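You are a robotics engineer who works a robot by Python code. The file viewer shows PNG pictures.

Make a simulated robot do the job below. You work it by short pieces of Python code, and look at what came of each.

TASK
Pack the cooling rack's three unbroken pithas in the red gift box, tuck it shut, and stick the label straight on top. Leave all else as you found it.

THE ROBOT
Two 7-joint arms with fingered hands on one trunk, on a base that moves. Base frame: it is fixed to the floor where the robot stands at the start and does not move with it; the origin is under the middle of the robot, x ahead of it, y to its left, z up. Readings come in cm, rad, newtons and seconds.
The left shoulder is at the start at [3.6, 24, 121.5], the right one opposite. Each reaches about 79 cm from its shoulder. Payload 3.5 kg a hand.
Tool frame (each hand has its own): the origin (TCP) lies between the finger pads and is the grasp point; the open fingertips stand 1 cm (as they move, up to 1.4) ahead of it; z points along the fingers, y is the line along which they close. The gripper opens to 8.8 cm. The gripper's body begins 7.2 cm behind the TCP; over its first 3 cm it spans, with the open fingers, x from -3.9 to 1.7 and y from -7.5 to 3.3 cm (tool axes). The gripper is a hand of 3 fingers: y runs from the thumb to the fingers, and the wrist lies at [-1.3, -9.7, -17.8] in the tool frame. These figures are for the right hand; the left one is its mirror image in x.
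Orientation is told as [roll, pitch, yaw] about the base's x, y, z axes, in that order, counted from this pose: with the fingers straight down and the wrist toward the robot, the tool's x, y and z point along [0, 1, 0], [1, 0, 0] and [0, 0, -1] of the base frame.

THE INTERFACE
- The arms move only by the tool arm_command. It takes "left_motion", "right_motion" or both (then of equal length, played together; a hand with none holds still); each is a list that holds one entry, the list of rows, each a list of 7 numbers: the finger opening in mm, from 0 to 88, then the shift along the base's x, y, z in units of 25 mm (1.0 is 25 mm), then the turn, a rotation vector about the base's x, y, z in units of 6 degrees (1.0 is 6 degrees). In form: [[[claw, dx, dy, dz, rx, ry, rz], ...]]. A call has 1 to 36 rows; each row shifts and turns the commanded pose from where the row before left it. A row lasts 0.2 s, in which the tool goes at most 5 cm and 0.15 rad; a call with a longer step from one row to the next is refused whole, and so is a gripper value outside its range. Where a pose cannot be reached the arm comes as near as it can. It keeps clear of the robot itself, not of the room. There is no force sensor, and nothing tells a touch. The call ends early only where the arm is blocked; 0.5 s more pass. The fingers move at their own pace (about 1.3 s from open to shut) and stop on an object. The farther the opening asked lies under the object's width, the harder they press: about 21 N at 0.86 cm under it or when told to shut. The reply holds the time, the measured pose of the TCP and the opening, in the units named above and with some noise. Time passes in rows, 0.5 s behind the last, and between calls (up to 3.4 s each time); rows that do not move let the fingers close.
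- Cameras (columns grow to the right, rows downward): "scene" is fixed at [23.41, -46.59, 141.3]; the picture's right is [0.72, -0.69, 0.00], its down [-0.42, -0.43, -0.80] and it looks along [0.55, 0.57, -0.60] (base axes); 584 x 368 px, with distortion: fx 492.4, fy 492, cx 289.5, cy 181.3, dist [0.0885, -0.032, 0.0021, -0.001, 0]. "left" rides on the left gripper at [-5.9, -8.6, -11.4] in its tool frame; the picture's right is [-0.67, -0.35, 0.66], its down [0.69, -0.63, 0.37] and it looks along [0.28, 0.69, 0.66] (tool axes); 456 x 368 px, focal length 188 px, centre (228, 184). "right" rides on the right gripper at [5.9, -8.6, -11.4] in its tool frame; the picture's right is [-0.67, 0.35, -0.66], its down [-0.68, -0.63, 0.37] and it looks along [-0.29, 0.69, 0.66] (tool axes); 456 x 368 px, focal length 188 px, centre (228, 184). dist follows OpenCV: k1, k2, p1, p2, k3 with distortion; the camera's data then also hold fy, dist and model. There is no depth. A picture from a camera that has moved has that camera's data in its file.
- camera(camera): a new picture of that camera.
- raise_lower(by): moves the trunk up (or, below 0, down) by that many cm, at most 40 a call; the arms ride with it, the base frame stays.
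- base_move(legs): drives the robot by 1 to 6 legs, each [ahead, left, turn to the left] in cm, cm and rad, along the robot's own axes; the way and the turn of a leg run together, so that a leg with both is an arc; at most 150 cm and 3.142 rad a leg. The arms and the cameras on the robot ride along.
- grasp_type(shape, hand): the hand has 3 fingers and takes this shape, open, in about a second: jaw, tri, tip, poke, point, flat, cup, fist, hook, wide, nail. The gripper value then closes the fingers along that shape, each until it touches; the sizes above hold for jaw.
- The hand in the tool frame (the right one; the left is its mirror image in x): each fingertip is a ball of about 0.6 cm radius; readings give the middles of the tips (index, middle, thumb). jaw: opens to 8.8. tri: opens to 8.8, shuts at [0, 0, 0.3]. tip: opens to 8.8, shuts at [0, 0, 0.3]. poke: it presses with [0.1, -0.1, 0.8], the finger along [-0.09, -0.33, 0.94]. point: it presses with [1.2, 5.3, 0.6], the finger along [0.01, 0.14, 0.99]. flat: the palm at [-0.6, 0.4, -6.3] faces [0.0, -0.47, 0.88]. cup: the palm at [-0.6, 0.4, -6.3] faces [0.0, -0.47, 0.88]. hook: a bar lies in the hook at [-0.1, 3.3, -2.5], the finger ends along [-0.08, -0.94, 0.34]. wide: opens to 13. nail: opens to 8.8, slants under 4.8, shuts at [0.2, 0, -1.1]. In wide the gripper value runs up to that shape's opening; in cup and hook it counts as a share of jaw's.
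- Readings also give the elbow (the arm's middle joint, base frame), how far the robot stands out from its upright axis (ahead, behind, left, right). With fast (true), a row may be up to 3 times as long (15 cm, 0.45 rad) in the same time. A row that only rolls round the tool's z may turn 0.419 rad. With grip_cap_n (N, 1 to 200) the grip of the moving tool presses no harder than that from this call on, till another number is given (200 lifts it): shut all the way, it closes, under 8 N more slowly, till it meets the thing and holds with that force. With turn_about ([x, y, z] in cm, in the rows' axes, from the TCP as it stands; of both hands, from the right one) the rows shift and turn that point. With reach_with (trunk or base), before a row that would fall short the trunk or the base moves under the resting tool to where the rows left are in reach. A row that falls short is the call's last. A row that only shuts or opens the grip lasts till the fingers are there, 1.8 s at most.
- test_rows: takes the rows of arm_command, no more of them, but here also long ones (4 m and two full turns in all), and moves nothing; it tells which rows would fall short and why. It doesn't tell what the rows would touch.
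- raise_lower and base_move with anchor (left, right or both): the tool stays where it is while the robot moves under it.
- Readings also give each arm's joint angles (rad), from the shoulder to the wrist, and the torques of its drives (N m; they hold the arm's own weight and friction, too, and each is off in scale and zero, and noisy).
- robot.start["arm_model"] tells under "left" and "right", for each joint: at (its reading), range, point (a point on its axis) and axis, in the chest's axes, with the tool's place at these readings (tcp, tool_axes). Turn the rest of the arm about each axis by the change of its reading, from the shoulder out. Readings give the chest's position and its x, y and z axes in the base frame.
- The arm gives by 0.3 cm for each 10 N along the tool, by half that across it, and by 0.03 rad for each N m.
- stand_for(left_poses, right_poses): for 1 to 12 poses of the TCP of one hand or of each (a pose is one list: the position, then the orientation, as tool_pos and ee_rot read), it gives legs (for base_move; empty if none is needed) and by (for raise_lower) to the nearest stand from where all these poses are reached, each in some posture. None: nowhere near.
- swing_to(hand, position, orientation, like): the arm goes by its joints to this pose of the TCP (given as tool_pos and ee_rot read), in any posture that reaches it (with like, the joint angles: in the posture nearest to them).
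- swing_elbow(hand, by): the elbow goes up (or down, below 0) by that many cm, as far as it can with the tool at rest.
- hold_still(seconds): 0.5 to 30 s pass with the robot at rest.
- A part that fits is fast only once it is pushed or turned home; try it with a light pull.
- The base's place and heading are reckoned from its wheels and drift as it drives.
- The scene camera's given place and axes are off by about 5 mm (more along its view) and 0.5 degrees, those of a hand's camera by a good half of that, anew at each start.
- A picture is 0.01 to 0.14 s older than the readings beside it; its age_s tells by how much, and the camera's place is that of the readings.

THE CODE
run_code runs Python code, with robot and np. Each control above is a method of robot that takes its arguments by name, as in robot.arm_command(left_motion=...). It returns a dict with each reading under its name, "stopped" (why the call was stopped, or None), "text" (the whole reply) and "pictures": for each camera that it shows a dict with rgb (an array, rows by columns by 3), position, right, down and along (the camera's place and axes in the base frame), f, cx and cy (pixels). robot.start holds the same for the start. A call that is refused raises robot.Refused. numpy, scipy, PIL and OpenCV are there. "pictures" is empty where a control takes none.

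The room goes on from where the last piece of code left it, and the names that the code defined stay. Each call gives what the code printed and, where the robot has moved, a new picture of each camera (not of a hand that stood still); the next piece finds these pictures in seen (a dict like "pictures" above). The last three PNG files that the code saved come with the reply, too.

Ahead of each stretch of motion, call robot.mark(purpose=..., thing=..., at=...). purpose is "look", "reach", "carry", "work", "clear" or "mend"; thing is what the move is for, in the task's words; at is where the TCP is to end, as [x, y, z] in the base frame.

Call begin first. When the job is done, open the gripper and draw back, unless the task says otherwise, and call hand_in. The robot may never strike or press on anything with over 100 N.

Request:
begin()

```text
The code runs in /workdir/runs/start0.
t: 0.0
left_tool_pos: [43.31, 24.91, 93.52]
left_ee_rot: [-0.001, 0.003, 0.0]
left_width: 8.76
left_shape: jaw
left_fingertips: [[-0.5, 4.95, 0.19], [0.9, 5.04, 0.29], [-0.07, -4.96, 0.1]]
left_joint angles: [0.25, 0.147, 0.073, 2.215, 0.88, -2.166, 0.84]
left_joint torques: [7.6, 2.31, 0.47, 3.61, 0.04, 0.25, 0.0]
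left_elbow: [11.49, 28.22, 92.73]
right_tool_pos: [44.06, -11.01, 92.71]
right_ee_rot: [-0.002, 0.003, 0.0]
right_width: 8.74
right_shape: jaw
right_fingertips: [[0.51, 4.99, 0.21], [-0.94, 4.99, 0.32], [-0.05, -5.07, 0.12]]
right_joint angles: [0.316, -0.089, -0.255, 2.091, 0.496, -2.122, 0.979]
right_joint torques: [7.49, -2.43, 0.04, 4.58, -0.02, 0.25, 0.03]
right_elbow: [12.9, -19.99, 92.95]
trunk travel left (down, up): [-29.2, 16.2]
robot x, y, heading: [-0.13, -0.1, -0.0]
stands out: [50.5, 23.0, 33.3, 30.2]
chest position: [-0.68, 0.12, 121.61]
chest axes: [[0.9973, 0.0, -0.0732], [0.0, 1.0, -0.0005], [0.0732, 0.0005, 0.9973]]
at 0 s; pictures: scene, right, left
```

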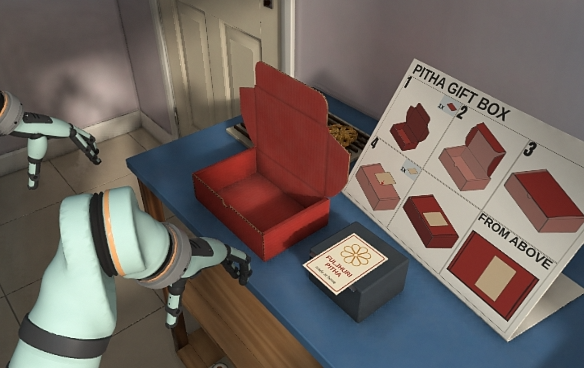

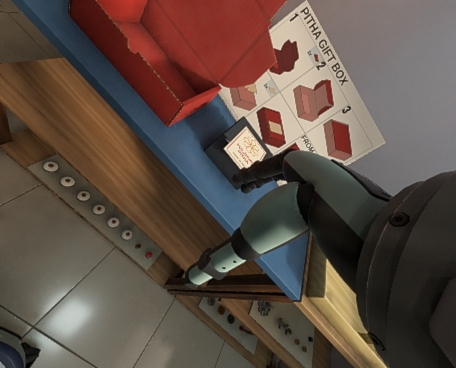

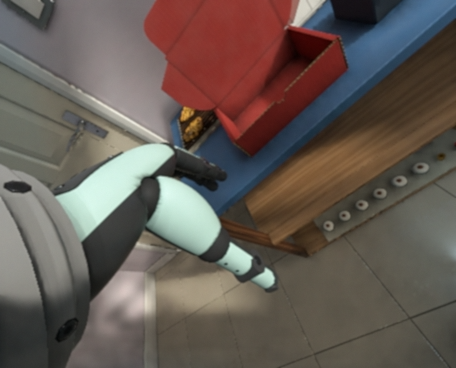

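```python
import cv2, json, os
from PIL import Image
S=robot.start
print(S.keys())
print(S['text'])
for k,p in S['pictures'].items():
    print(k,{a:(b if a!='rgb' else b.shape) for a,b in p.items()})
def save(name,img,s=1,crop=None):
    if crop: img=img[crop[1]:crop[3],crop[0]:crop[2]]
    if s!=1: img=cv2.resize(img,None,fx=s,fy=s,interpolation=cv2.INTER_CUBIC)
    Image.fromarray(img).save(name)
P0=S['pictures']
save('a.png',P0['scene']['rgb'],4,(340,50,584,350))
save('b.png',P0['scene']['rgb'],4,(170,50,420,330))
print(S['arm_model'])
```

```text
dict_keys(['stopped', 'text', 't', 'left_tool_pos', 'left_ee_rot', 'left_width', 'left_shape', 'left_fingertips', 'left_joint angles', 'left_joint torques', 'left_elbow', 'right_tool_pos', 'right_ee_rot', 'right_width', 'right_shape', 'right_fingertips', 'right_joint angles', 'right_joint torques', 'right_elbow', 'trunk travel left (down, up)', 'robot x, y, heading', 'stands out', 'chest position', 'chest axes', 'pictures', 'arm_model'])
t: 0.0
left_tool_pos: [43.31, 24.91, 93.52]
left_ee_rot: [-0.001, 0.003, 0.0]
left_width: 8.76
left_shape: jaw
left_fingertips: [[-0.5, 4.95, 0.19], [0.9, 5.04, 0.29], [-0.07, -4.96, 0.1]]
left_joint angles: [0.25, 0.147, 0.073, 2.215, 0.88, -2.166, 0.84]
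left_joint torques: [7.6, 2.31, 0.47, 3.61, 0.04, 0.25, 0.0]
left_elbow: [11.49, 28.22, 92.73]
right_tool_pos: [44.06, -11.01, 92.71]
right_ee_rot: [-0.002, 0.003, 0.0]
right_width: 8.74
right_shape: jaw
right_fingertips: [[0.51, 4.99, 0.21], [-0.94, 4.99, 0.32], [-0.05, -5.07, 0.12]]
right_joint angles: [0.316, -0.089, -0.255, 2.091, 0.496, -2.122, 0.979]
right_joint torques: [7.49, -2.43, 0.04, 4.58, -0.02, 0.25, 0.03]
right_elbow: [12.9, -19.99, 92.95]
trunk travel left (down, up): [-29.2, 16.2]
robot x, y, heading: [-0.13, -0.1, -0.0]
stands out: [50.5, 23.0, 33.3, 30.2]
chest position: [-0.68, 0.12, 121.61]
chest axes: [[0.9973, 0.0, -0.0732], [0.0, 1.0, -0.0005], [0.0732, 0.0005, 0.9973]]
scene {'position': array([ 23.41, -46.59, 141.3 ]), 'right': array([ 0.7192, -0.6948,  0.    ]), 'down': array([-0.4183, -0.433 , -0.7985]), 'along': array([ 0.5548,  0.5742, -0.602 ]), 'f': 492.4, 'cx': 289.5, 'cy': 181.3, 'fy': 492.0, 'dist': array([ 0.0885, -0.032 ,  0.0021, -0.001 ,  0.    ]), 'model': 'radial', 'age_s': 0.087, 'rgb': (368, 584, 3)}
right {'position': array([ 35.6 ,  -4.98, 104.18]), 'right': array([ 0.3482, -0.6691,  0.6565]), 'down': array([-0.6304, -0.6855, -0.3642]), 'along': array([ 0.6938, -0.2871, -0.6605]), 'f': 188.1, 'cx': 228.0, 'cy': 184.0, 'age_s': 0.117, 'rgb': (368, 456, 3)}
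left {'position': array([ 34.72,  18.94, 104.95]), 'right': array([-0.349 , -0.6699, -0.6553]), 'down': array([-0.6295,  0.6855, -0.3657]), 'along': array([ 0.6943,  0.2849, -0.661 ]), 'f': 188.1, 'cx': 228.0, 'cy': 184.0, 'age_s': 0.101, 'rgb': (368, 456, 3)}
{'left': {'at': [0.25028, 0.14591, 0.07295, 2.21535, 0.87912, -2.16595, 0.83968], 'range': [[-1.15192, 2.96706], [-0.40143, 2.56563], [-2.56563, 2.56563], [0.03491, 2.51327], [-2.86234, 2.86234], [-2.86234, 2.86234], [-3.00197, 3.00197]], 'point': [[3.78, 17.24, 0.12], [4.27, 23.96, 0.18], [6.5, 25.2, -8.49], [14.49, 28.08, -28.0], [22.46, 27.63, -22.69], [34.64, 26.02, -7.62], [38.26, 26.02, -11.76]], 'axis': [[0.0006, -0.9552, -0.296], [0.9684, -0.0733, 0.2382], [-0.2463, -0.1368, 0.9595], [0.033, -0.9906, -0.1327], [-0.6263, 0.083, -0.7751], [-0.8145, -0.5781, -0.0491], [-0.6591, -0.0005, 0.7521]], 'slides': [False, False, False, False, False, False, False], 'tcp': [45.61, 24.76, -24.64], 'tool_axes': [[0.0, 1.0, 0.0006], [0.9973, 0.0, 0.0738], [0.0738, 0.0006, -0.9973]]}, 'right': {'at': [0.31625, -0.08919, -0.25569, 2.0909, 0.4962, -2.12197, 0.97861], 'range': [[-1.15192, 2.96706], [-0.40143, 2.56563], [-2.56563, 2.56563], [0.03491, 2.51327], [-2.86234, 2.86234], [-2.86234, 2.86234], [-3.00197, 3.00197]], 'point': [[3.78, -17.36, 0.1], [4.4, -24.07, 0.19], [7.01, -23.14, -8.41], [15.68, -19.99, -27.58], [23.43, -17.02, -22.76], [35.63, -12.29, -8.38], [39.25, -12.29, -12.52]], 'axis': [[-0.0005, -0.9555, 0.295], [-0.9499, -0.0918, -0.2988], [0.2894, 0.1032, -0.9516], [0.3545, -0.935, 0.0064], [0.6278, 0.2431, 0.7395], [0.8696, -0.484, 0.0973], [0.6591, -0.0004, -0.7521]], 'slides': [False, False, False, False, False, False, False], 'tcp': [46.6, -11.03, -25.4], 'tool_axes': [[0.0007, 1.0, 0.0002], [0.9973, -0.0007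, 0.0737], [0.0737, 0.0001, -0.9973]]}}
at 0 s; pictures: a.png, b.png
```

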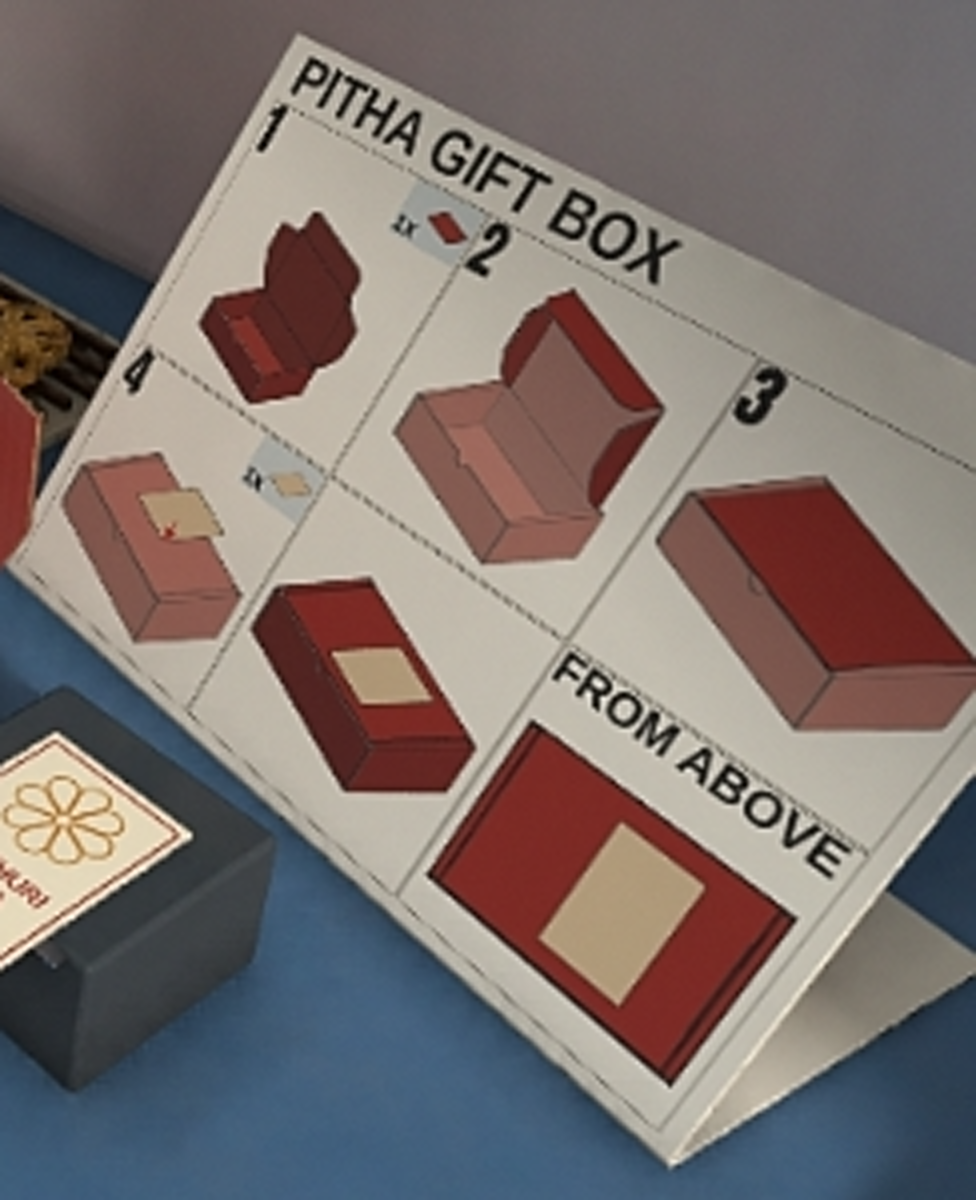

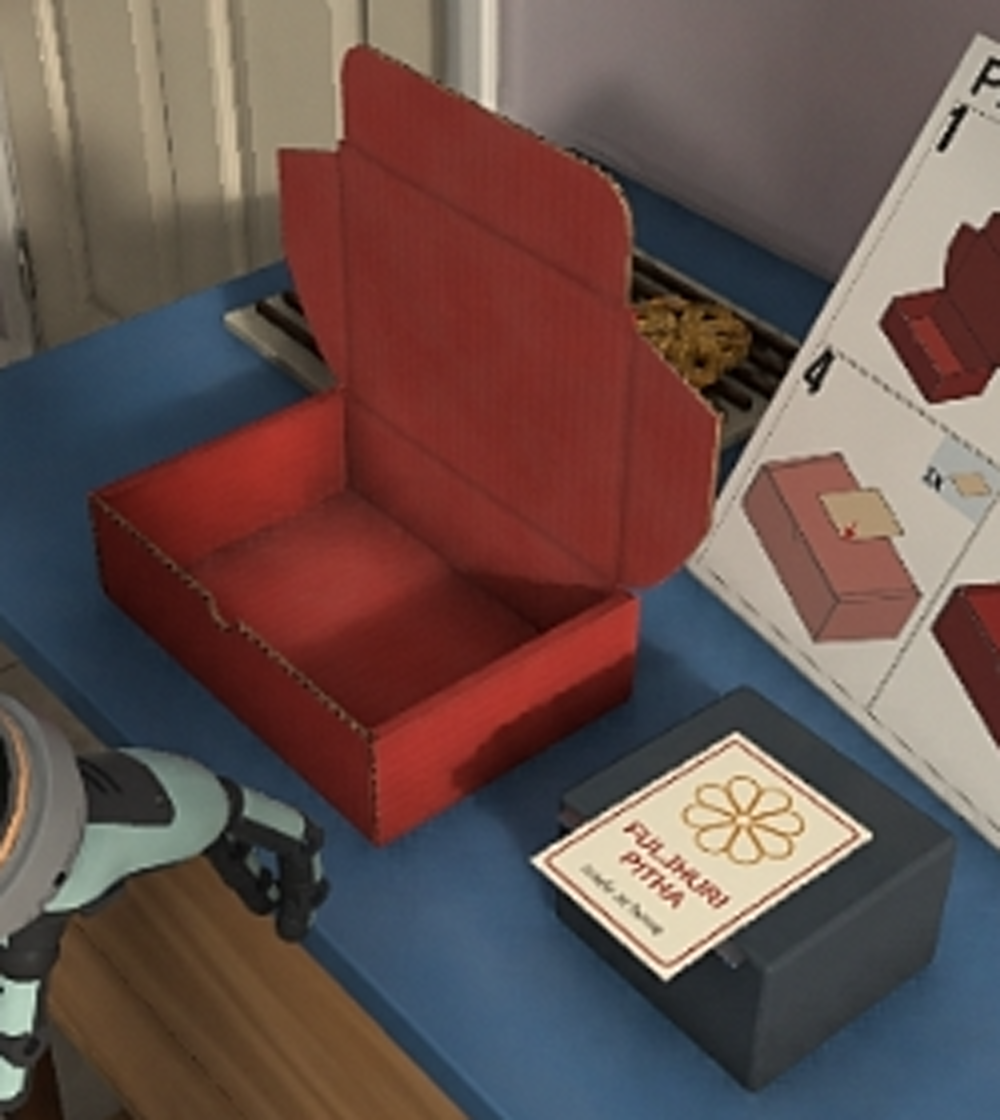

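```python
def avg(cam,n=6):
    ps=[robot.camera(camera=cam)['pictures'][cam] for i in range(n)]
    p=dict(ps[-1]); p['rgb']=np.mean([q['rgb'].astype(float) for q in ps],0).round().astype(np.uint8)
    for k in ['position','right','down','along']:
        p[k]=np.mean([q[k] for q in ps],0)
    return p
A0={c:avg(c) for c in ['scene','left','right']}
def grid(name,img,s,crop,step=10,gam=1.0):
    x0,y0,x1,y1=crop
    im=img[y0:y1,x0:x1]
    if gam!=1: im=(255*(im/255.)**gam).astype(np.uint8)
    im=cv2.resize(im,None,fx=s,fy=s,interpolation=cv2.INTER_CUBIC).copy()
    for x in range((x0//step+1)*step,x1,step):
        X=int((x-x0+0.5)*s); cv2.line(im,(X,0),(X,8),(255,255,0),1); cv2.putText(im,str(x),(X-12,20),0,0.38,(255,255,0),1)
    for y in range((y0//step+1)*step,y1,step):
        Y=int((y-y0+0.5)*s); cv2.line(im,(0,Y),(8,Y),(255,255,0),1); cv2.putText(im,str(y),(10,Y+4),0,0.38,(255,255,0),1)
    Image.fromarray(im).save(name)
grid('a.png',A0['left']['rgb'],5,(130,0,400,200),gam=0.7)
grid('b.png',A0['right']['rgb'],4,(50,0,400,210),gam=0.7)
grid('c.png',A0['scene']['rgb'],5,(180,50,420,270),gam=0.7)
```

```text
at 0 s; pictures: a.png, b.png, c.png
```

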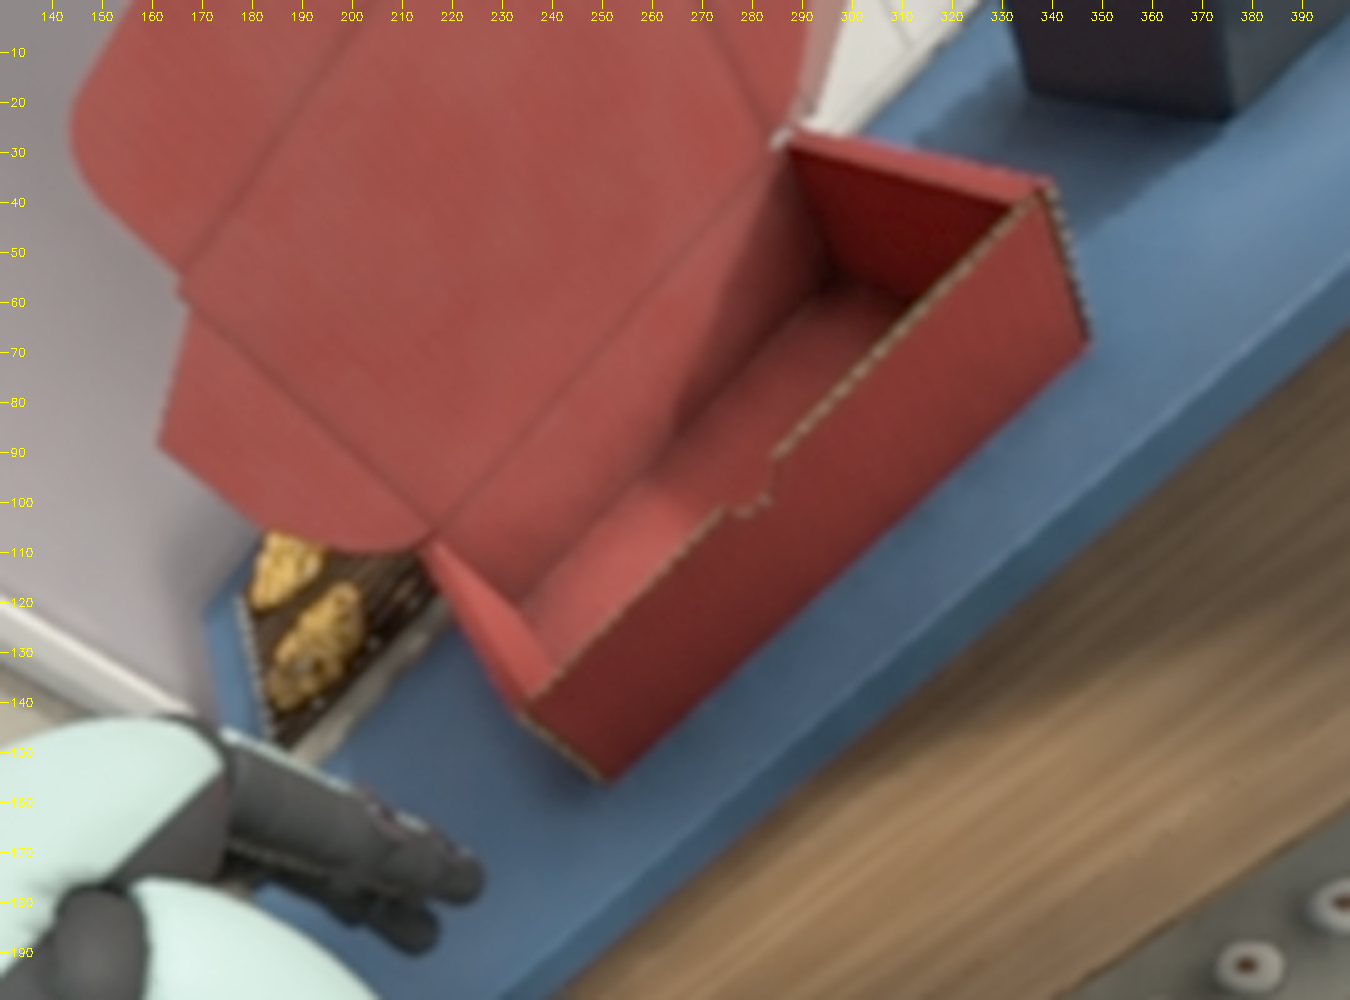

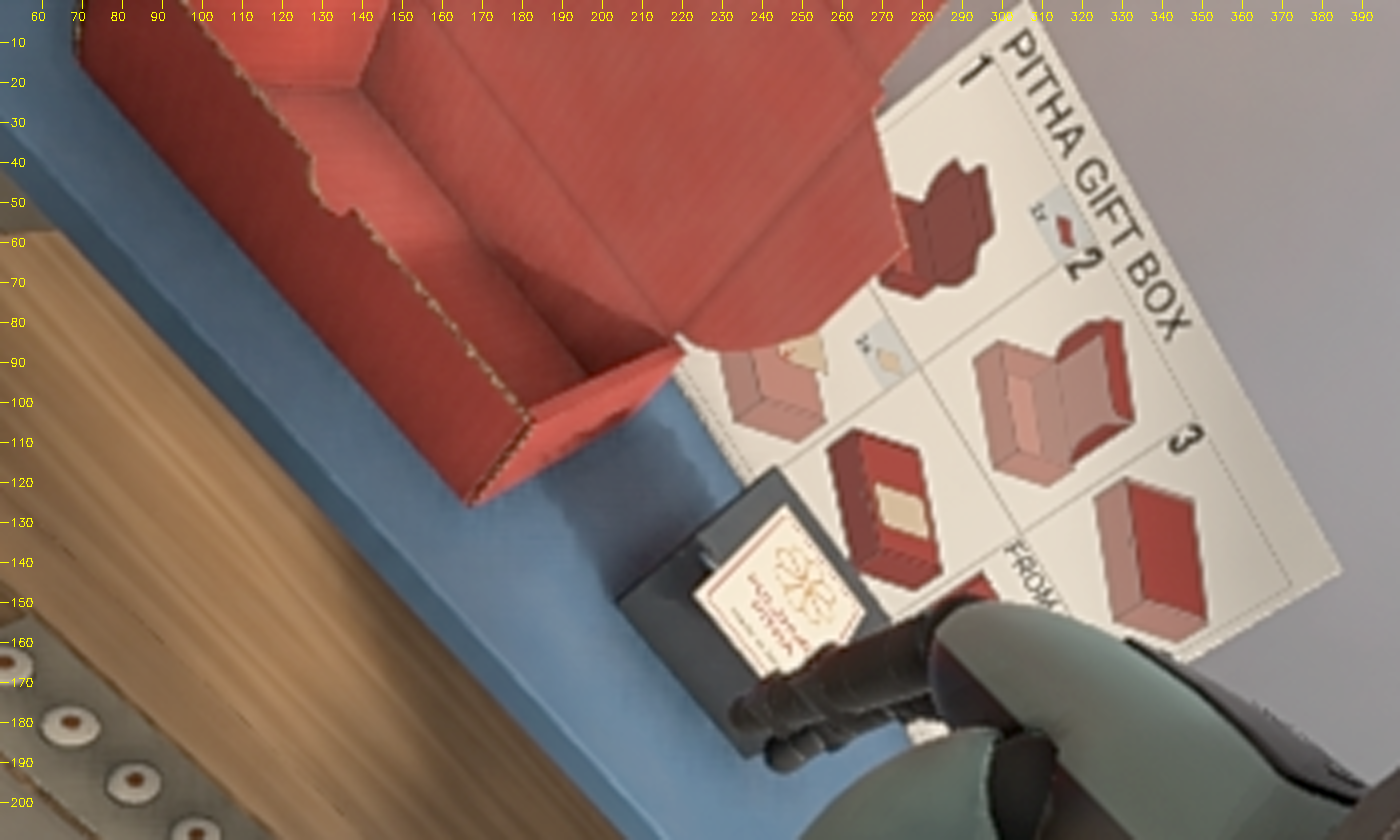

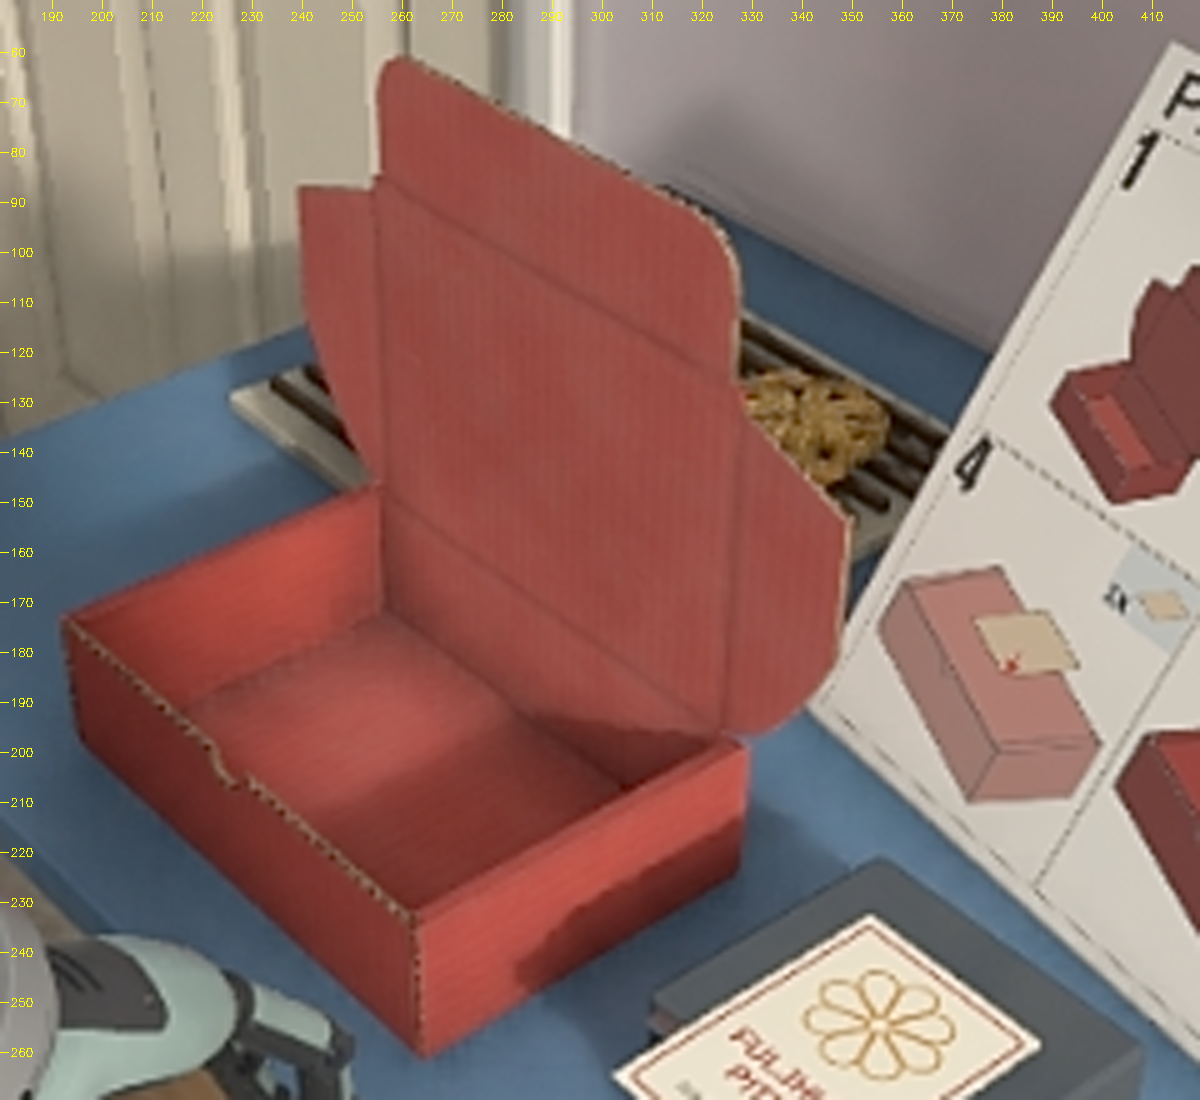

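```python
from scipy.spatial.transform import Rotation as Rot
from scipy.optimize import least_squares
np.set_printoptions(precision=2,suppress=True,linewidth=150)
def Kof(p): return np.array([[p['f'],0,p['cx']],[0,p.get('fy',p['f']),p['cy']],[0,0,1.]])
def ray(p,uv):
    if 'dist' in p:
        x,y=cv2.undistortPoints(np.array([[uv]],float),Kof(p),np.array(p['dist']))[0,0]
    else: x,y=(uv[0]-p['cx'])/p['f'],(uv[1]-p['cy'])/p['f']
    d=x*np.array(p['right'])+y*np.array(p['down'])+np.array(p['along'])
    return np.array(p['position'],float),d/np.linalg.norm(d)
def proj(p,X):
    X=np.atleast_2d(np.array(X,float))-p['position']
    c=np.stack([X@p['right'],X@p['down'],X@p['along']],1)
    uv,_=cv2.projectPoints(c,np.zeros(3),np.zeros(3),Kof(p),np.array(p.get('dist',np.zeros(5)),float))
    return uv[:,0]
def tri(obs):
    A=np.zeros((3,3));b=np.zeros(3)
    for p,uv in obs:
        o,d=ray(p,uv);M=np.eye(3)-np.outer(d,d);A+=M;b+=M@o
    X=np.linalg.solve(A,b)
    return X,[np.round(proj(p,X)[0]-uv,1).tolist() for p,uv in obs]
def onz(p,uv,z):
    o,d=ray(p,uv);return o+d*(z-o[2])/d[2]
sc,L,R=A0['scene'],A0['left'],A0['right']
pts={'FRt':[(sc,(263,233)),(L,(340,36)),(R,(183,104.5))],
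'FRb':[(sc,(264,261)),(L,(347.5,67.5)),(R,(167,126))],
'FLt':[(sc,(192,173)),(L,(233.5,141.5))],
'FLb':[(sc,(196,198)),(L,(251,156)),(R,(68.5,15.5))],
'BRt':[(sc,(329,198.5)),(L,(289,24.5)),(R,(221,87.5))],
'BLt':[(sc,(254,146)),(L,(213,109))],
'lidR':[(sc,(326,126)),(R,(269.5,25))],
'lidL':[(sc,(254,85)),(L,(165.5,57))],
'flapR':[(sc,(350,154)),(R,(276,61))],
'flapL':[(sc,(239.5,87)),(L,(161,88))],
'labBL':[(sc,(353.5,232.5)),(R,(246,125.5))],
'labFL':[(sc,(302.5,264.5)),(R,(223,148))],
'dispBL':[(sc,(355,221)),(R,(243.5,116))],
'boardTL':[(sc,(414,58)),(R,(306,-1))],
'rackFL':[(sc,(225.5,129)),(L,(186,153))],
}
for k,v in pts.items(): print(k,*tri(v))
```

```text
FRt [62.69  0.4  83.68] [[0.5, 2.8], [-1.3, -2.3], [-1.6, -1.8]]
FRb [62.8   0.37 77.38] [[1.2, 0.8], [0.6, -1.4], [-1.8, -1.3]]
FLt [63.96 22.91 84.1 ] [[-0.2, 1.3], [-1.3, -0.5]]
FLb [64.57 22.79 77.45] [[2.5, 1.5], [0.6, -0.6], [-5.0, -5.6]]
BRt [77.86 -0.91 83.41] [[0.5, 2.6], [-0.7, -1.0], [-0.4, -1.7]]
BLt [79.18 21.99 84.03] [[0.0, 1.0], [-0.9, -0.3]]
lidR [77.68  0.24 98.15] [[2.1, 4.7], [1.3, -6.7]]
lidL [79.11 20.76 98.33] [[0.6, 2.5], [-2.7, -0.8]]
flapR [77.61 -5.06 95.55] [[0.8, 2.4], [0.7, -2.6]]
flapL [79.61 25.99 95.89] [[0.6, 2.3], [-2.4, -0.6]]
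labBL [ 73.18 -10.47  84.66] [[0.1, 1.3], [0.3, -1.0]]
labFL [62.11 -9.43 84.37] [[-0.1, 1.2], [0.4, -1.0]]
dispBL [75.65 -8.78 84.48] [[0.2, 1.9], [0.5, -1.4]]
boardTL [101.66   0.37 103.25] [[1.4, 2.7], [0.8, -3.3]]
rackFL [82.7  36.64 80.35] [[0.1, 1.2], [-1.0, -0.3]]
at 0 s; pictures: none, as the robot has not moved
```

```python
zt=77.4
for n,p,uv in [('tblFL',sc,(126,160)),('tbl front',sc,(180,213)),('tbl front',sc,(296,333)),('tbl front R',R,(130,114)),('tbl front R',R,(210,205)),('tbl L',L,(300,134)),('tbl L',L,(400,50)),('tbl left edge',sc,(225,121)),('tbl back',sc,(330,95)),('tbl back',sc,(375,120)),('boardBL',sc,(341,191)),('boardBR',sc,(508,341)),('dispFRb',sc,(358,322)),('dispBRb',sc,(403,292))]:
    print(n,onz(p,uv,zt))
for n,p,uv in [('rackFL',sc,(225.5,129)),('rack back',sc,(330,113)),('rack back',sc,(368,136)),('rack right',sc,(352,161)),('pitha',sc,(343,134)),('p',L,(193,129)),('p',L,(186,113)),('rackBL',L,(177,119))]:
    print(n,onz(p,uv,80.5))
for uv in [(302.5,264.5),(353.5,232.5),(388,258.5),(336.5,294.5)]: print('label',onz(sc,uv,84.5))
print(robot.stand_for(left_poses=[[92,30,83,0,0,0],[92,18,83,0,0,0],[70,11,81,0,0,0]]))
print(robot.stand_for(left_poses=[[92,30,83,0,-0.3,0],[92,18,83,0,-0.3,0],[70,11,81,0,0,0]],right_poses=[[62,-13,85,0,-1.5,0],[78,-5,95,0,0,0]]))
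grid('a.png',A0['scene']['rgb'],2,(0,0,584,368),20,gam=0.6)
grid('b.png',A0['left']['rgb'],3,(0,0,456,368),20,gam=0.6)
grid('c.png',A0['right']['rgb'],3,(0,0,456,368),20,gam=0.6)
```

```text
tblFL [61.29 45.87 77.4 ]
tbl front [59.51 21.92 77.4 ]
tbl front [ 56.39 -13.89  77.4 ]
tbl front R [58.67  4.8  77.4 ]
tbl front R [ 56.28 -15.48  77.4 ]
tbl L [59.34 13.74 77.4 ]
tbl L [57.42 -3.55 77.4 ]
tbl left edge [88.28 44.37 77.4 ]
tbl back [118.4   35.39  77.4 ]
tbl back [116.36  17.94  77.4 ]
boardBL [87.73  4.42 77.4 ]
boardBR [ 78.31 -36.45  77.4 ]
dispFRb [ 64.74 -19.13  77.4 ]
dispBRb [ 74.7  -20.45  77.4 ]
rackFL [82.88 36.89 80.5 ]
rack back [106.56  24.84  80.5 ]
rack back [104.81  11.32  80.5 ]
rack right [94.27  7.25 80.5 ]
pitha [101.31  15.96  80.5 ]
p [88.09 30.77 80.5 ]
p [100.27  30.35  80.5 ]
rackBL [103.66  34.67  80.5 ]
label [62.22 -9.35 84.5 ]
label [ 73.56 -10.16  84.5 ]
label [ 72.88 -17.78  84.5 ]
label [ 61.6  -16.96  84.5 ]
{'stopped': None, 'text': 'legs: [[30.0, 0.0, 0.0]]\nby: -10.0', 'legs': [[30.0, 0.0, 0.0]], 'by': -10.0, 'pictures': {}}
{'stopped': None, 'text': 'legs: [[22.5, 0.0, 0.0]]\nby: -20.0', 'legs': [[22.5, 0.0, 0.0]], 'by': -20.0, 'pictures': {}}
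at 0 s; pictures: scene, a.png, b.png, c.png
```

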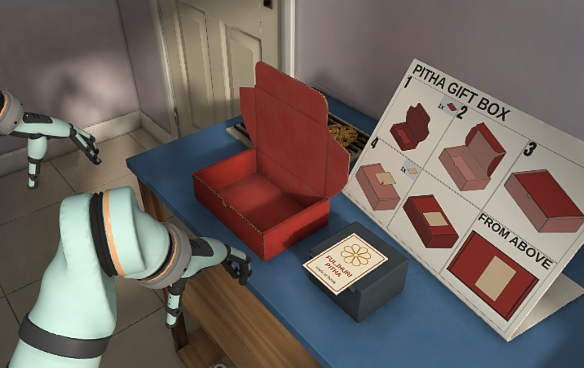

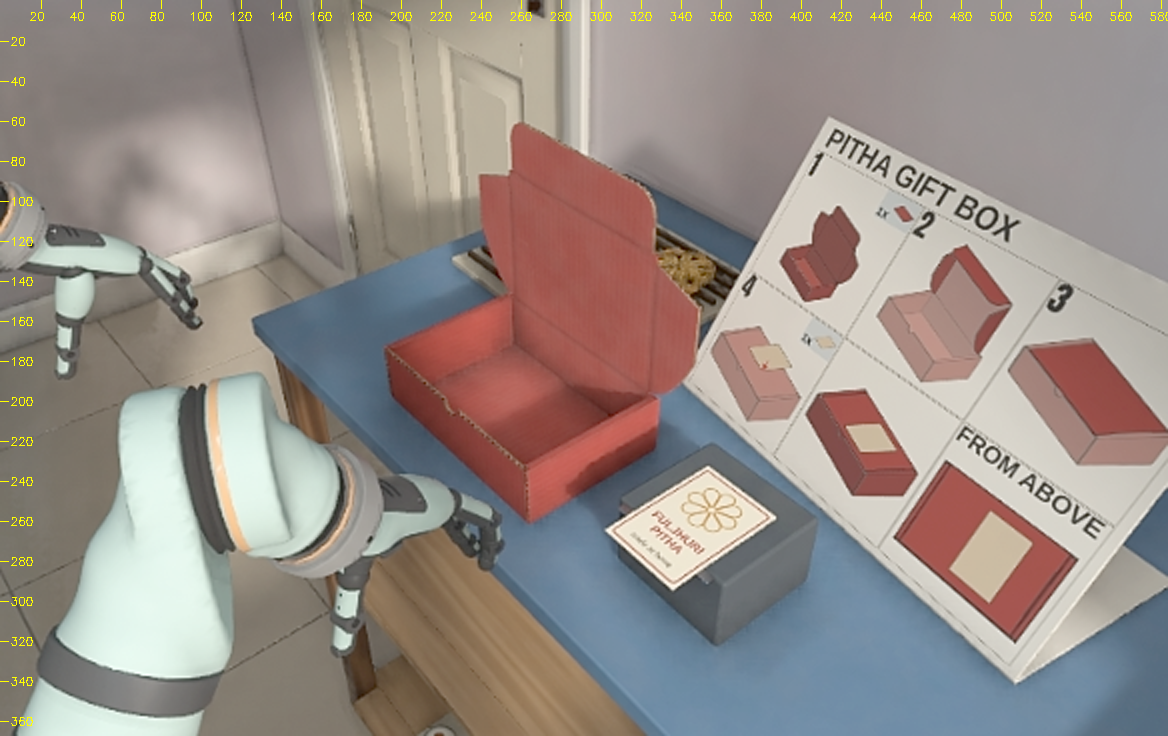

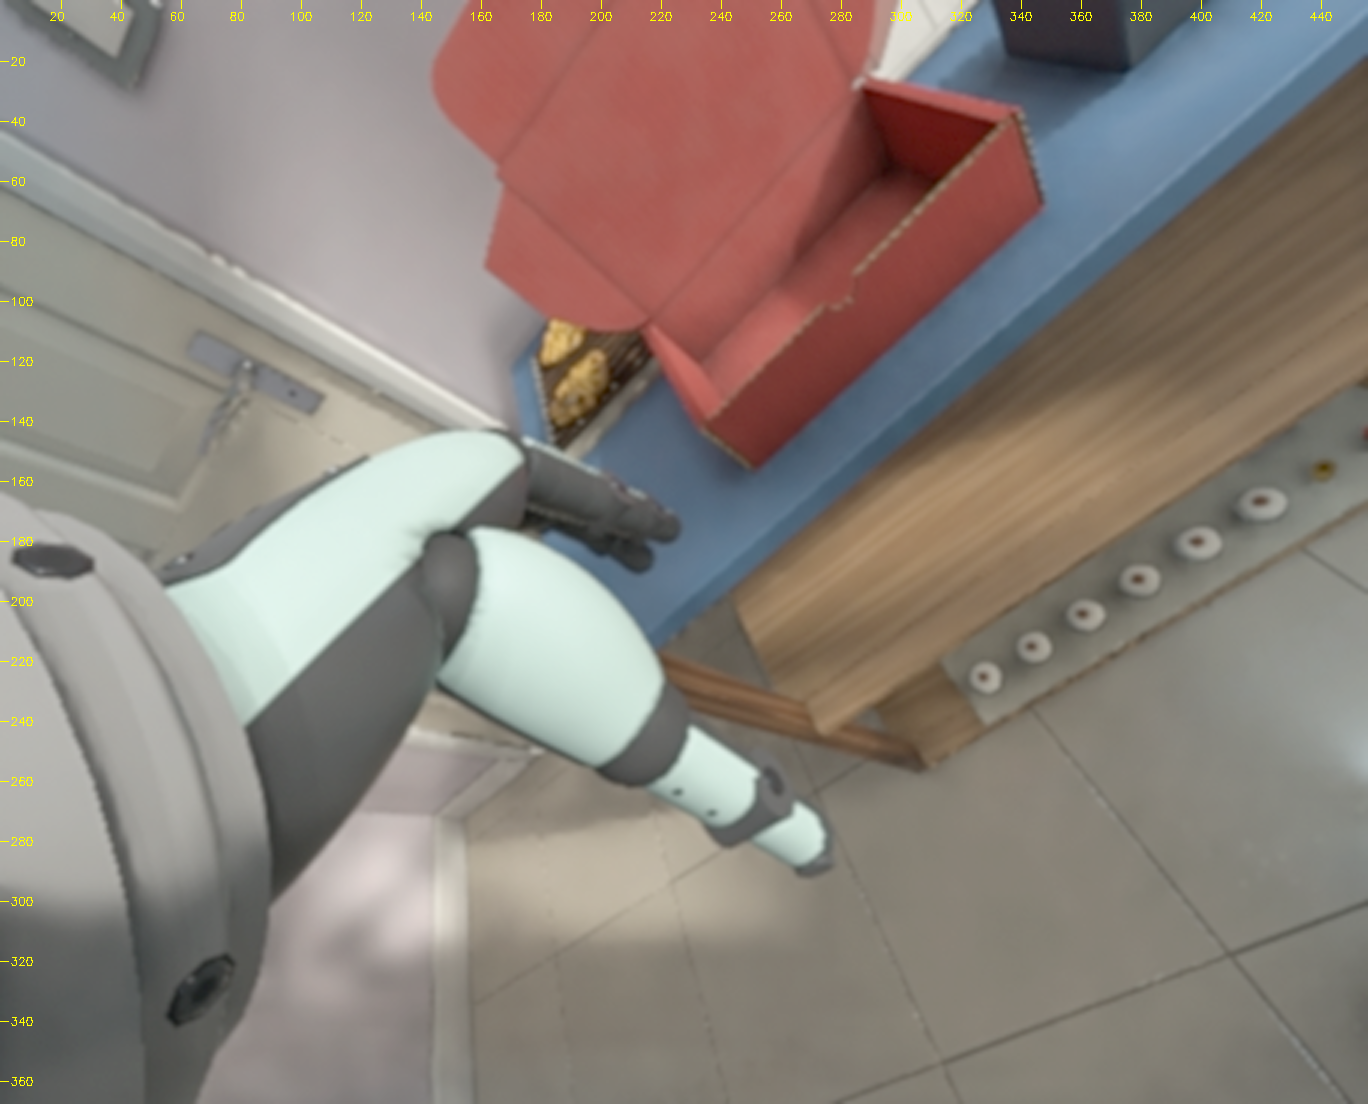

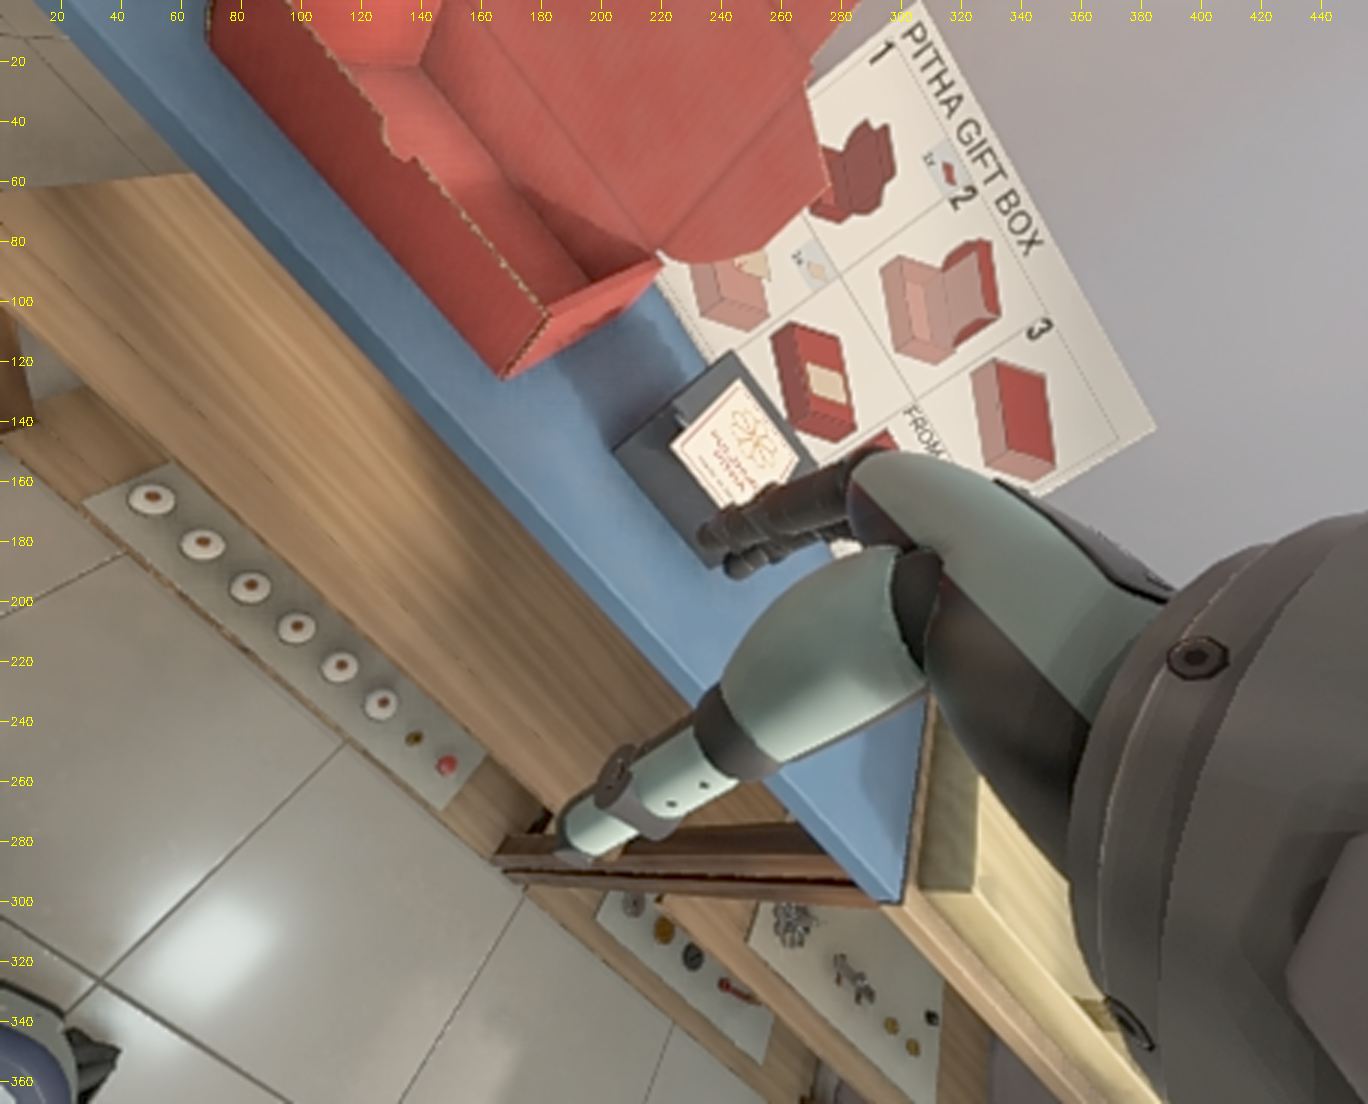

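```python
for z in [0,10,20,30]: print(z,onz(R,(22,345),z),onz(R,(0,328),z),onz(R,(39,352),z))
print('floor corner',onz(sc,(141,122),0),onz(sc,(0,170),0),onz(sc,(168,146),0))
for poses in [[[101,16,81,0,0,-1.0],[88,31,81,0,0,-1.0],[88,17,81,0,0,-1.57],[70,6,80,0,0,-1.0]],
              [[101,16,81,0,0,-0.8]],[[101,30,81,0,0,-0.5]],[[101,16,81,0,0,-1.57]],[[88,17,81,0,0,-1.57]]]:
    print(robot.stand_for(left_poses=poses)['text'].replace('\n',' '))
r=robot.test_rows(left_motion=[[[88,(88-43)/2.5,2,-4,0,0,-5]]]);print(r)
```

```text
0 [ 21.61 -13.67   0.  ] [22.94 -5.03  0.  ] [ 21.73 -19.36   0.  ]
10 [ 22.95 -12.84  10.  ] [24.15 -5.03 10.  ] [ 23.06 -17.98  10.  ]
20 [ 24.3 -12.   20. ] [25.37 -5.02 20.  ] [ 24.39 -16.6   20.  ]
30 [ 25.64 -11.17  30.  ] [26.58 -5.02 30.  ] [ 25.72 -15.22  30.  ]
floor corner [132.21 186.     0.  ] [ 60.4  191.13   0.  ] [129.28 154.51   0.  ]
legs: [[30.0, 15.0, 0.0], [0.0, 0.0, -0.262]] by: -20.0
legs: [[30.0, 0.0, 0.0], [0.0, 0.0, -0.262]] by: -20.0
legs: [[30.0, 7.5, 0.0], [0.0, 0.0, -0.262]] by: -20.0
legs: [[30.0, 37.5, 0.0], [0.0, 0.0, -1.047]] by: -20.0
legs: [[30.0, 0.0, 0.0]] by: -20.0
{'stopped': None, 'text': 'left hand would fall short: row 1 (row 1: the arm is stretched; short by 19.0 cm and 0.209 rad; no clear posture reaches the last pose from here; it does with the base 20.0 cm ahead and 0.0 to the left and the trunk moved by -15.0; with reach_with the robot looks for a place from which the rows are in reach)\nleft fingertips at the last pose, as now bent (base frame): [[92.1, 26.9, 83.5], [92.9, 28.1, 83.4], [83.8, 32.3, 83.6]]', 'left hand would fall short': 'row 1 (row 1: the arm is stretched; short by 19.0 cm and 0.209 rad; no clear posture reaches the last pose from here; it does with the base 20.0 cm ahead and 0.0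 to the left and the trunk moved by -15.0; with reach_with the robot looks for a place from which the rows are in reach)', 'left fingertips at the last pose, as now bent (base frame)': [[92.1, 26.9, 83.5], [92.9, 28.1, 83.4], [83.8, 32.3, 83.6]], 'pictures': {}}
at 0 s; pictures: scene
```

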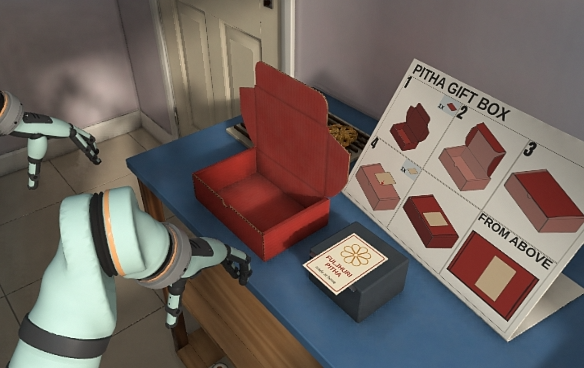

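```python
R0=np.array([[0,1,0],[1,0,0],[0,0,-1.]]).T
def RM(rpy): return Rot.from_euler('xyz',rpy).as_matrix()@R0
def RPY(M): return Rot.from_matrix(M@R0.T).as_euler('xyz')
ST=dict(S)
def upd(r):
    for k,v in r.items():
        if k not in('pictures','text'): ST[k]=v
    if r.get('stopped'): print('STOPPED:',r['stopped'])
    return r
def pose(h): return np.array(ST[h+'_tool_pos'],float),RM(ST[h+'_ee_rot'])
def show(hs=('left','right')):
    for h in hs: print(h,ST[h+'_tool_pos'],ST[h+'_ee_rot'],'w',ST[h+'_width'],'q',ST[h+'_joint angles'],'elb',ST[h+'_elbow'])
    print('base',ST['robot x, y, heading'],'chest',ST['chest position'],'t',ST['t'])
GR={'left':88.,'right':88.}
def dense(start,wps,g0,rnd=3.0):
    # polyline with rounded corners -> dense samples (pos, Rot, grip)
    P=[np.array(start[0],float)];Q=[Rot.from_matrix(start[1])];G=[g0]
    for w in wps:
        P.append(np.array(w[0],float))
        o=w[1] if len(w)>1 else None
        Q.append(Q[-1] if o is None else Rot.from_matrix(o if np.ndim(o)==2 else RM(o)))
        G.append(w[2] if len(w)>2 and w[2] is not None else G[-1])
    def lerp(a,b,t): return (a[0]+(b[0]-a[0])*t, Rot.from_rotvec((b[1]*a[1].inv()).as_rotvec()*t)*a[1], a[2]+(b[2]-a[2])*t)
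    N=list(zip(P,Q,G));out=[N[0]];cur=N[0]
    for i in range(1,len(N)):
        if i<len(N)-1 and rnd>0:
            l0=np.linalg.norm(P[i]-P[i-1])+1e-6;l1=np.linalg.norm(P[i+1]-P[i])+1e-6
            a=lerp(N[i],N[i-1],min(.5,rnd/l0));b=lerp(N[i],N[i+1],min(.5,rnd/l1))
            out+=[lerp(cur,a,t) for t in np.linspace(0,1,21)[1:]]
            out+=[lerp(lerp(a,N[i],t),lerp(N[i],b,t),t) for t in np.linspace(0,1,13)[1:]];cur=b
        else:
            out+=[lerp(cur,N[i],t) for t in np.linspace(0,1,21)[1:]];cur=N[i]
    return out,lerp
def plan(h,wps,v=4.0,w=0.12,n=None,rnd=3.0,start=None,g0=None,ease=True):
    start=start or pose(h)
    D,lerp=dense(start,wps,GR[h] if g0 is None else g0,rnd)
    c=np.array([0]+[max(np.linalg.norm(b[0]-a[0])/v,(b[1]*a[1].inv()).magnitude()/w,1e-6) for a,b in zip(D,D[1:])]).cumsum()
    if n is None: n=max(1,int(np.ceil(c[-1]+(1.2 if ease and c[-1]>1.5 else 0))))
    wt=np.ones(n)
    if ease and n>=4: wt[0]=.5;wt[-1]=.35;wt[-2]=.8
    s=wt.cumsum()/wt.sum()*c[-1];out=[D[0]]
    for x in s:
        i=min(np.searchsorted(c,x),len(c)-1);out.append(lerp(D[i-1],D[i],min(1,(x-c[i-1])/(c[i]-c[i-1]))))
    return out
def rows(T):
    return [[float(np.clip(b[2],0,130))]+list(map(float,(b[0]-a[0])/2.5))+list(map(float,(b[1]*a[1].inv()).as_rotvec()/np.radians(6))) for a,b in zip(T,T[1:])]
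def run(TL=None,TR=None,test=False,**kw):
    a={}
    if TL is not None and TR is not None:
        n=max(len(TL),len(TR));TL=TL+[TL[-1]]*(n-len(TL));TR=TR+[TR[-1]]*(n-len(TR))
    if TL is not None:a['left_motion']=[rows(TL)]
    if TR is not None:a['right_motion']=[rows(TR)]
    if test: 
        r=robot.test_rows(**a);print(r['text']);return r
    r=upd(robot.arm_command(**a,**kw))
    if TL is not None:GR['left']=TL[-1][2]
    if TR is not None:GR['right']=TR[-1][2]
    return r
def campose(h,p,M):
    s=1 if h=='right' else -1
    c=A0[h];p0,M0=np.array(S[h+'_tool_pos']),RM(S[h+'_ee_rot'])
    d={k:M@M0.T@c[k] for k in['right','down','along']};d['position']=np.array(p)+M@np.array([5.9*s,-8.6,-11.4])
    d.update(f=188.1,cx=228.,cy=184.);return d
im=A0['left']['rgb'].copy()
cp=campose('left',[89,42,98],RM([0,0,-0.75]))
for c in [(88,31),(100,30),(101,16),(89,17)]:
    uv=proj(cp,[[c[0]+4*np.cos(a),c[1]+4*np.sin(a),81] for a in np.linspace(0,6.28,20)]);cv2.polylines(im,[uv.astype(np.int32)],True,(0,255,0))
uv=proj(cp,[[79.2,22,84],[79.6,26,88],[79.6,26,96],[79.1,20.8,98.3],[79.1,20,104],[77.7,0,104],[77.7,0,84]]);cv2.polylines(im,[uv.astype(np.int32)],True,(255,255,0))
save('a.png',im,2)
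print(robot.stand_for(left_poses=[[101,16,81,0,0,-1.2],[88,31,81,0,0,-1.0],[88,17,81,0,0,-1.7],[70,6,80,0,0,-1.0],[100,30,81,0,0,-1]])['text'])
```

```text
legs: [[30.0, 15.0, 0.0], [0.0, 0.0, -0.262]]
by: -20.0
at 0 s; pictures: scene, a.png
```

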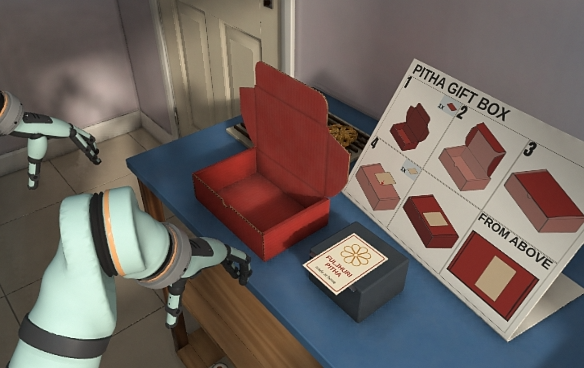

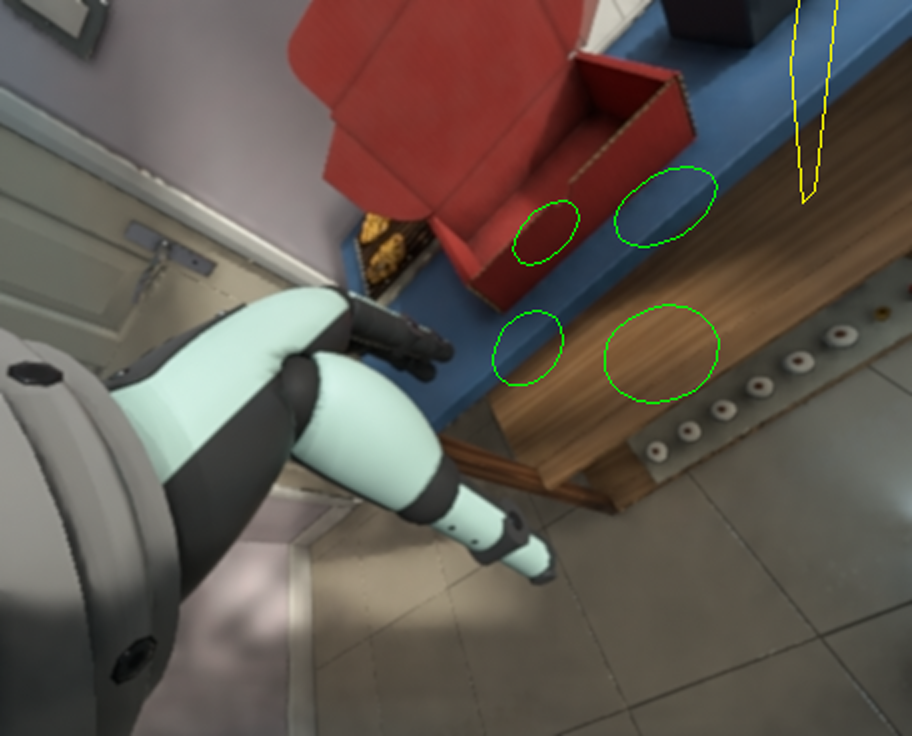

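```python
def Rz(a): return Rot.from_euler('z',a).as_matrix()
def torel(stand,p,M):
    return Rz(-stand[2])@(np.array(p,float)-[stand[0],stand[1],0]),Rz(-stand[2])@M
def testpose(h,p,M,start=None):
    p0,M0=start or pose(h)
    row=[88]+list((np.array(p)-p0)/2.5)+list(Rot.from_matrix(M@M0.T).as_rotvec()/np.radians(6))
    return robot.test_rows(**{h+'_motion':[[[float(x) for x in row]]]})['text'].split('\n')[0][:230]
for stand in [(30,40,-1.0),(33,45,-1.05)]:
    print(stand)
    for p,y in [((89,42,98),-.75),((101,16,81),-1.1),((100,30,81),-.8),((88,31,81),-1.0),((89,17,81),-1.75),((72,5,79),-.8),((70,16,79),-1.2)]:
        print(p,y,testpose('left',*torel(stand,p,RM([0,0,y]))))
```

```text
(30, 40, -1.0)
(89, 42, 98) -0.75 every row is in reach
(101, 16, 81) -1.1 every row is in reach
(100, 30, 81) -0.8 every row is in reach
(88, 31, 81) -1.0 every row is in reach
(89, 17, 81) -1.75 every row is in reach
(72, 5, 79) -0.8 every row is in reach
(70, 16, 79) -1.2 every row is in reach
(33, 45, -1.05)
(89, 42, 98) -0.75 every row is in reach
(101, 16, 81) -1.1 every row is in reach
(100, 30, 81) -0.8 every row is in reach
(88, 31, 81) -1.0 every row is in reach
(89, 17, 81) -1.75 every row is in reach
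(72, 5, 79) -0.8 every row is in reach
(70, 16, 79) -1.2 every row is in reach
at 0 s; pictures: scene
```

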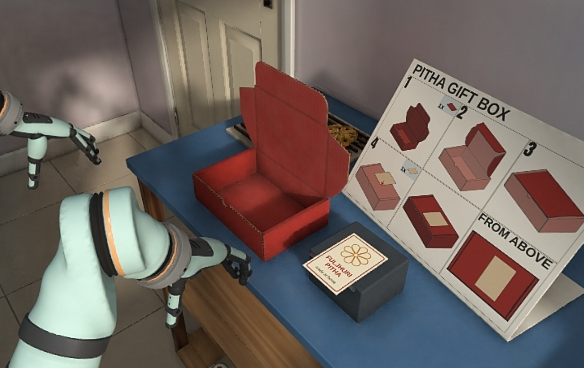

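```python
def leg(cur,goal):
    th=goal[2]-cur[2];d=Rz(-cur[2])[:2,:2]@(np.array(goal[:2])-cur[:2])
    V=np.eye(2) if abs(th)<1e-4 else np.array([[np.sin(th),-(1-np.cos(th))],[1-np.cos(th),np.sin(th)]])/th
    a=np.linalg.solve(V,d);return [float(a[0]),float(a[1]),float(th)]
standA=(29,40,-1.0)
p,M=torel(standA,(89,42,98),RM([0,0,-.75]))
T=plan('left',[(p,M)])
run(T,test=True)
robot.mark(purpose='reach',thing='pithas on the cooling rack',at=[89,42,98])
run(T);show()
r=upd(robot.base_move(legs=[leg(np.array(ST['robot x, y, heading']),standA)]));show()
```

```text
every row is in reach
left fingertips at the last pose, as now bent (base frame): [[35.4, 52.2, 98.0], [35.2, 53.5, 97.9], [25.7, 50.2, 98.1]]
left [30.49, 51.5, 98.28] [0.0, 0.001, 0.245] w 8.76 q [-0.044, 0.527, 0.846, 2.194, 1.527, -2.204, 0.696] elb [1.94, 41.07, 96.58]
right [44.07, -10.98, 92.74] [-0.002, 0.003, 0.0] w 8.74 q [0.319, -0.091, -0.251, 2.091, 0.499, -2.126, 0.977] elb [13.28, -19.89, 92.87]
base [-0.13, -0.1, -0.0] chest [-0.65, 0.16, 121.57] t 2.9
left [89.27, 40.31, 98.21] [0.0, 0.003, -0.78] w 8.76 q [-0.045, 0.527, 0.846, 2.194, 1.527, -2.206, 0.696] elb [65.64, 59.35, 96.4]
right [42.93, -3.66, 92.87] [-0.001, 0.003, -1.027] w 8.74 q [0.319, -0.091, -0.251, 2.091, 0.499, -2.126, 0.977] elb [19.32, 17.91, 93.06]
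base [29.32, 39.63, -1.027] chest [29.16, 40.31, 121.6] t 6.5
at 7 s; pictures: scene, right, left
```

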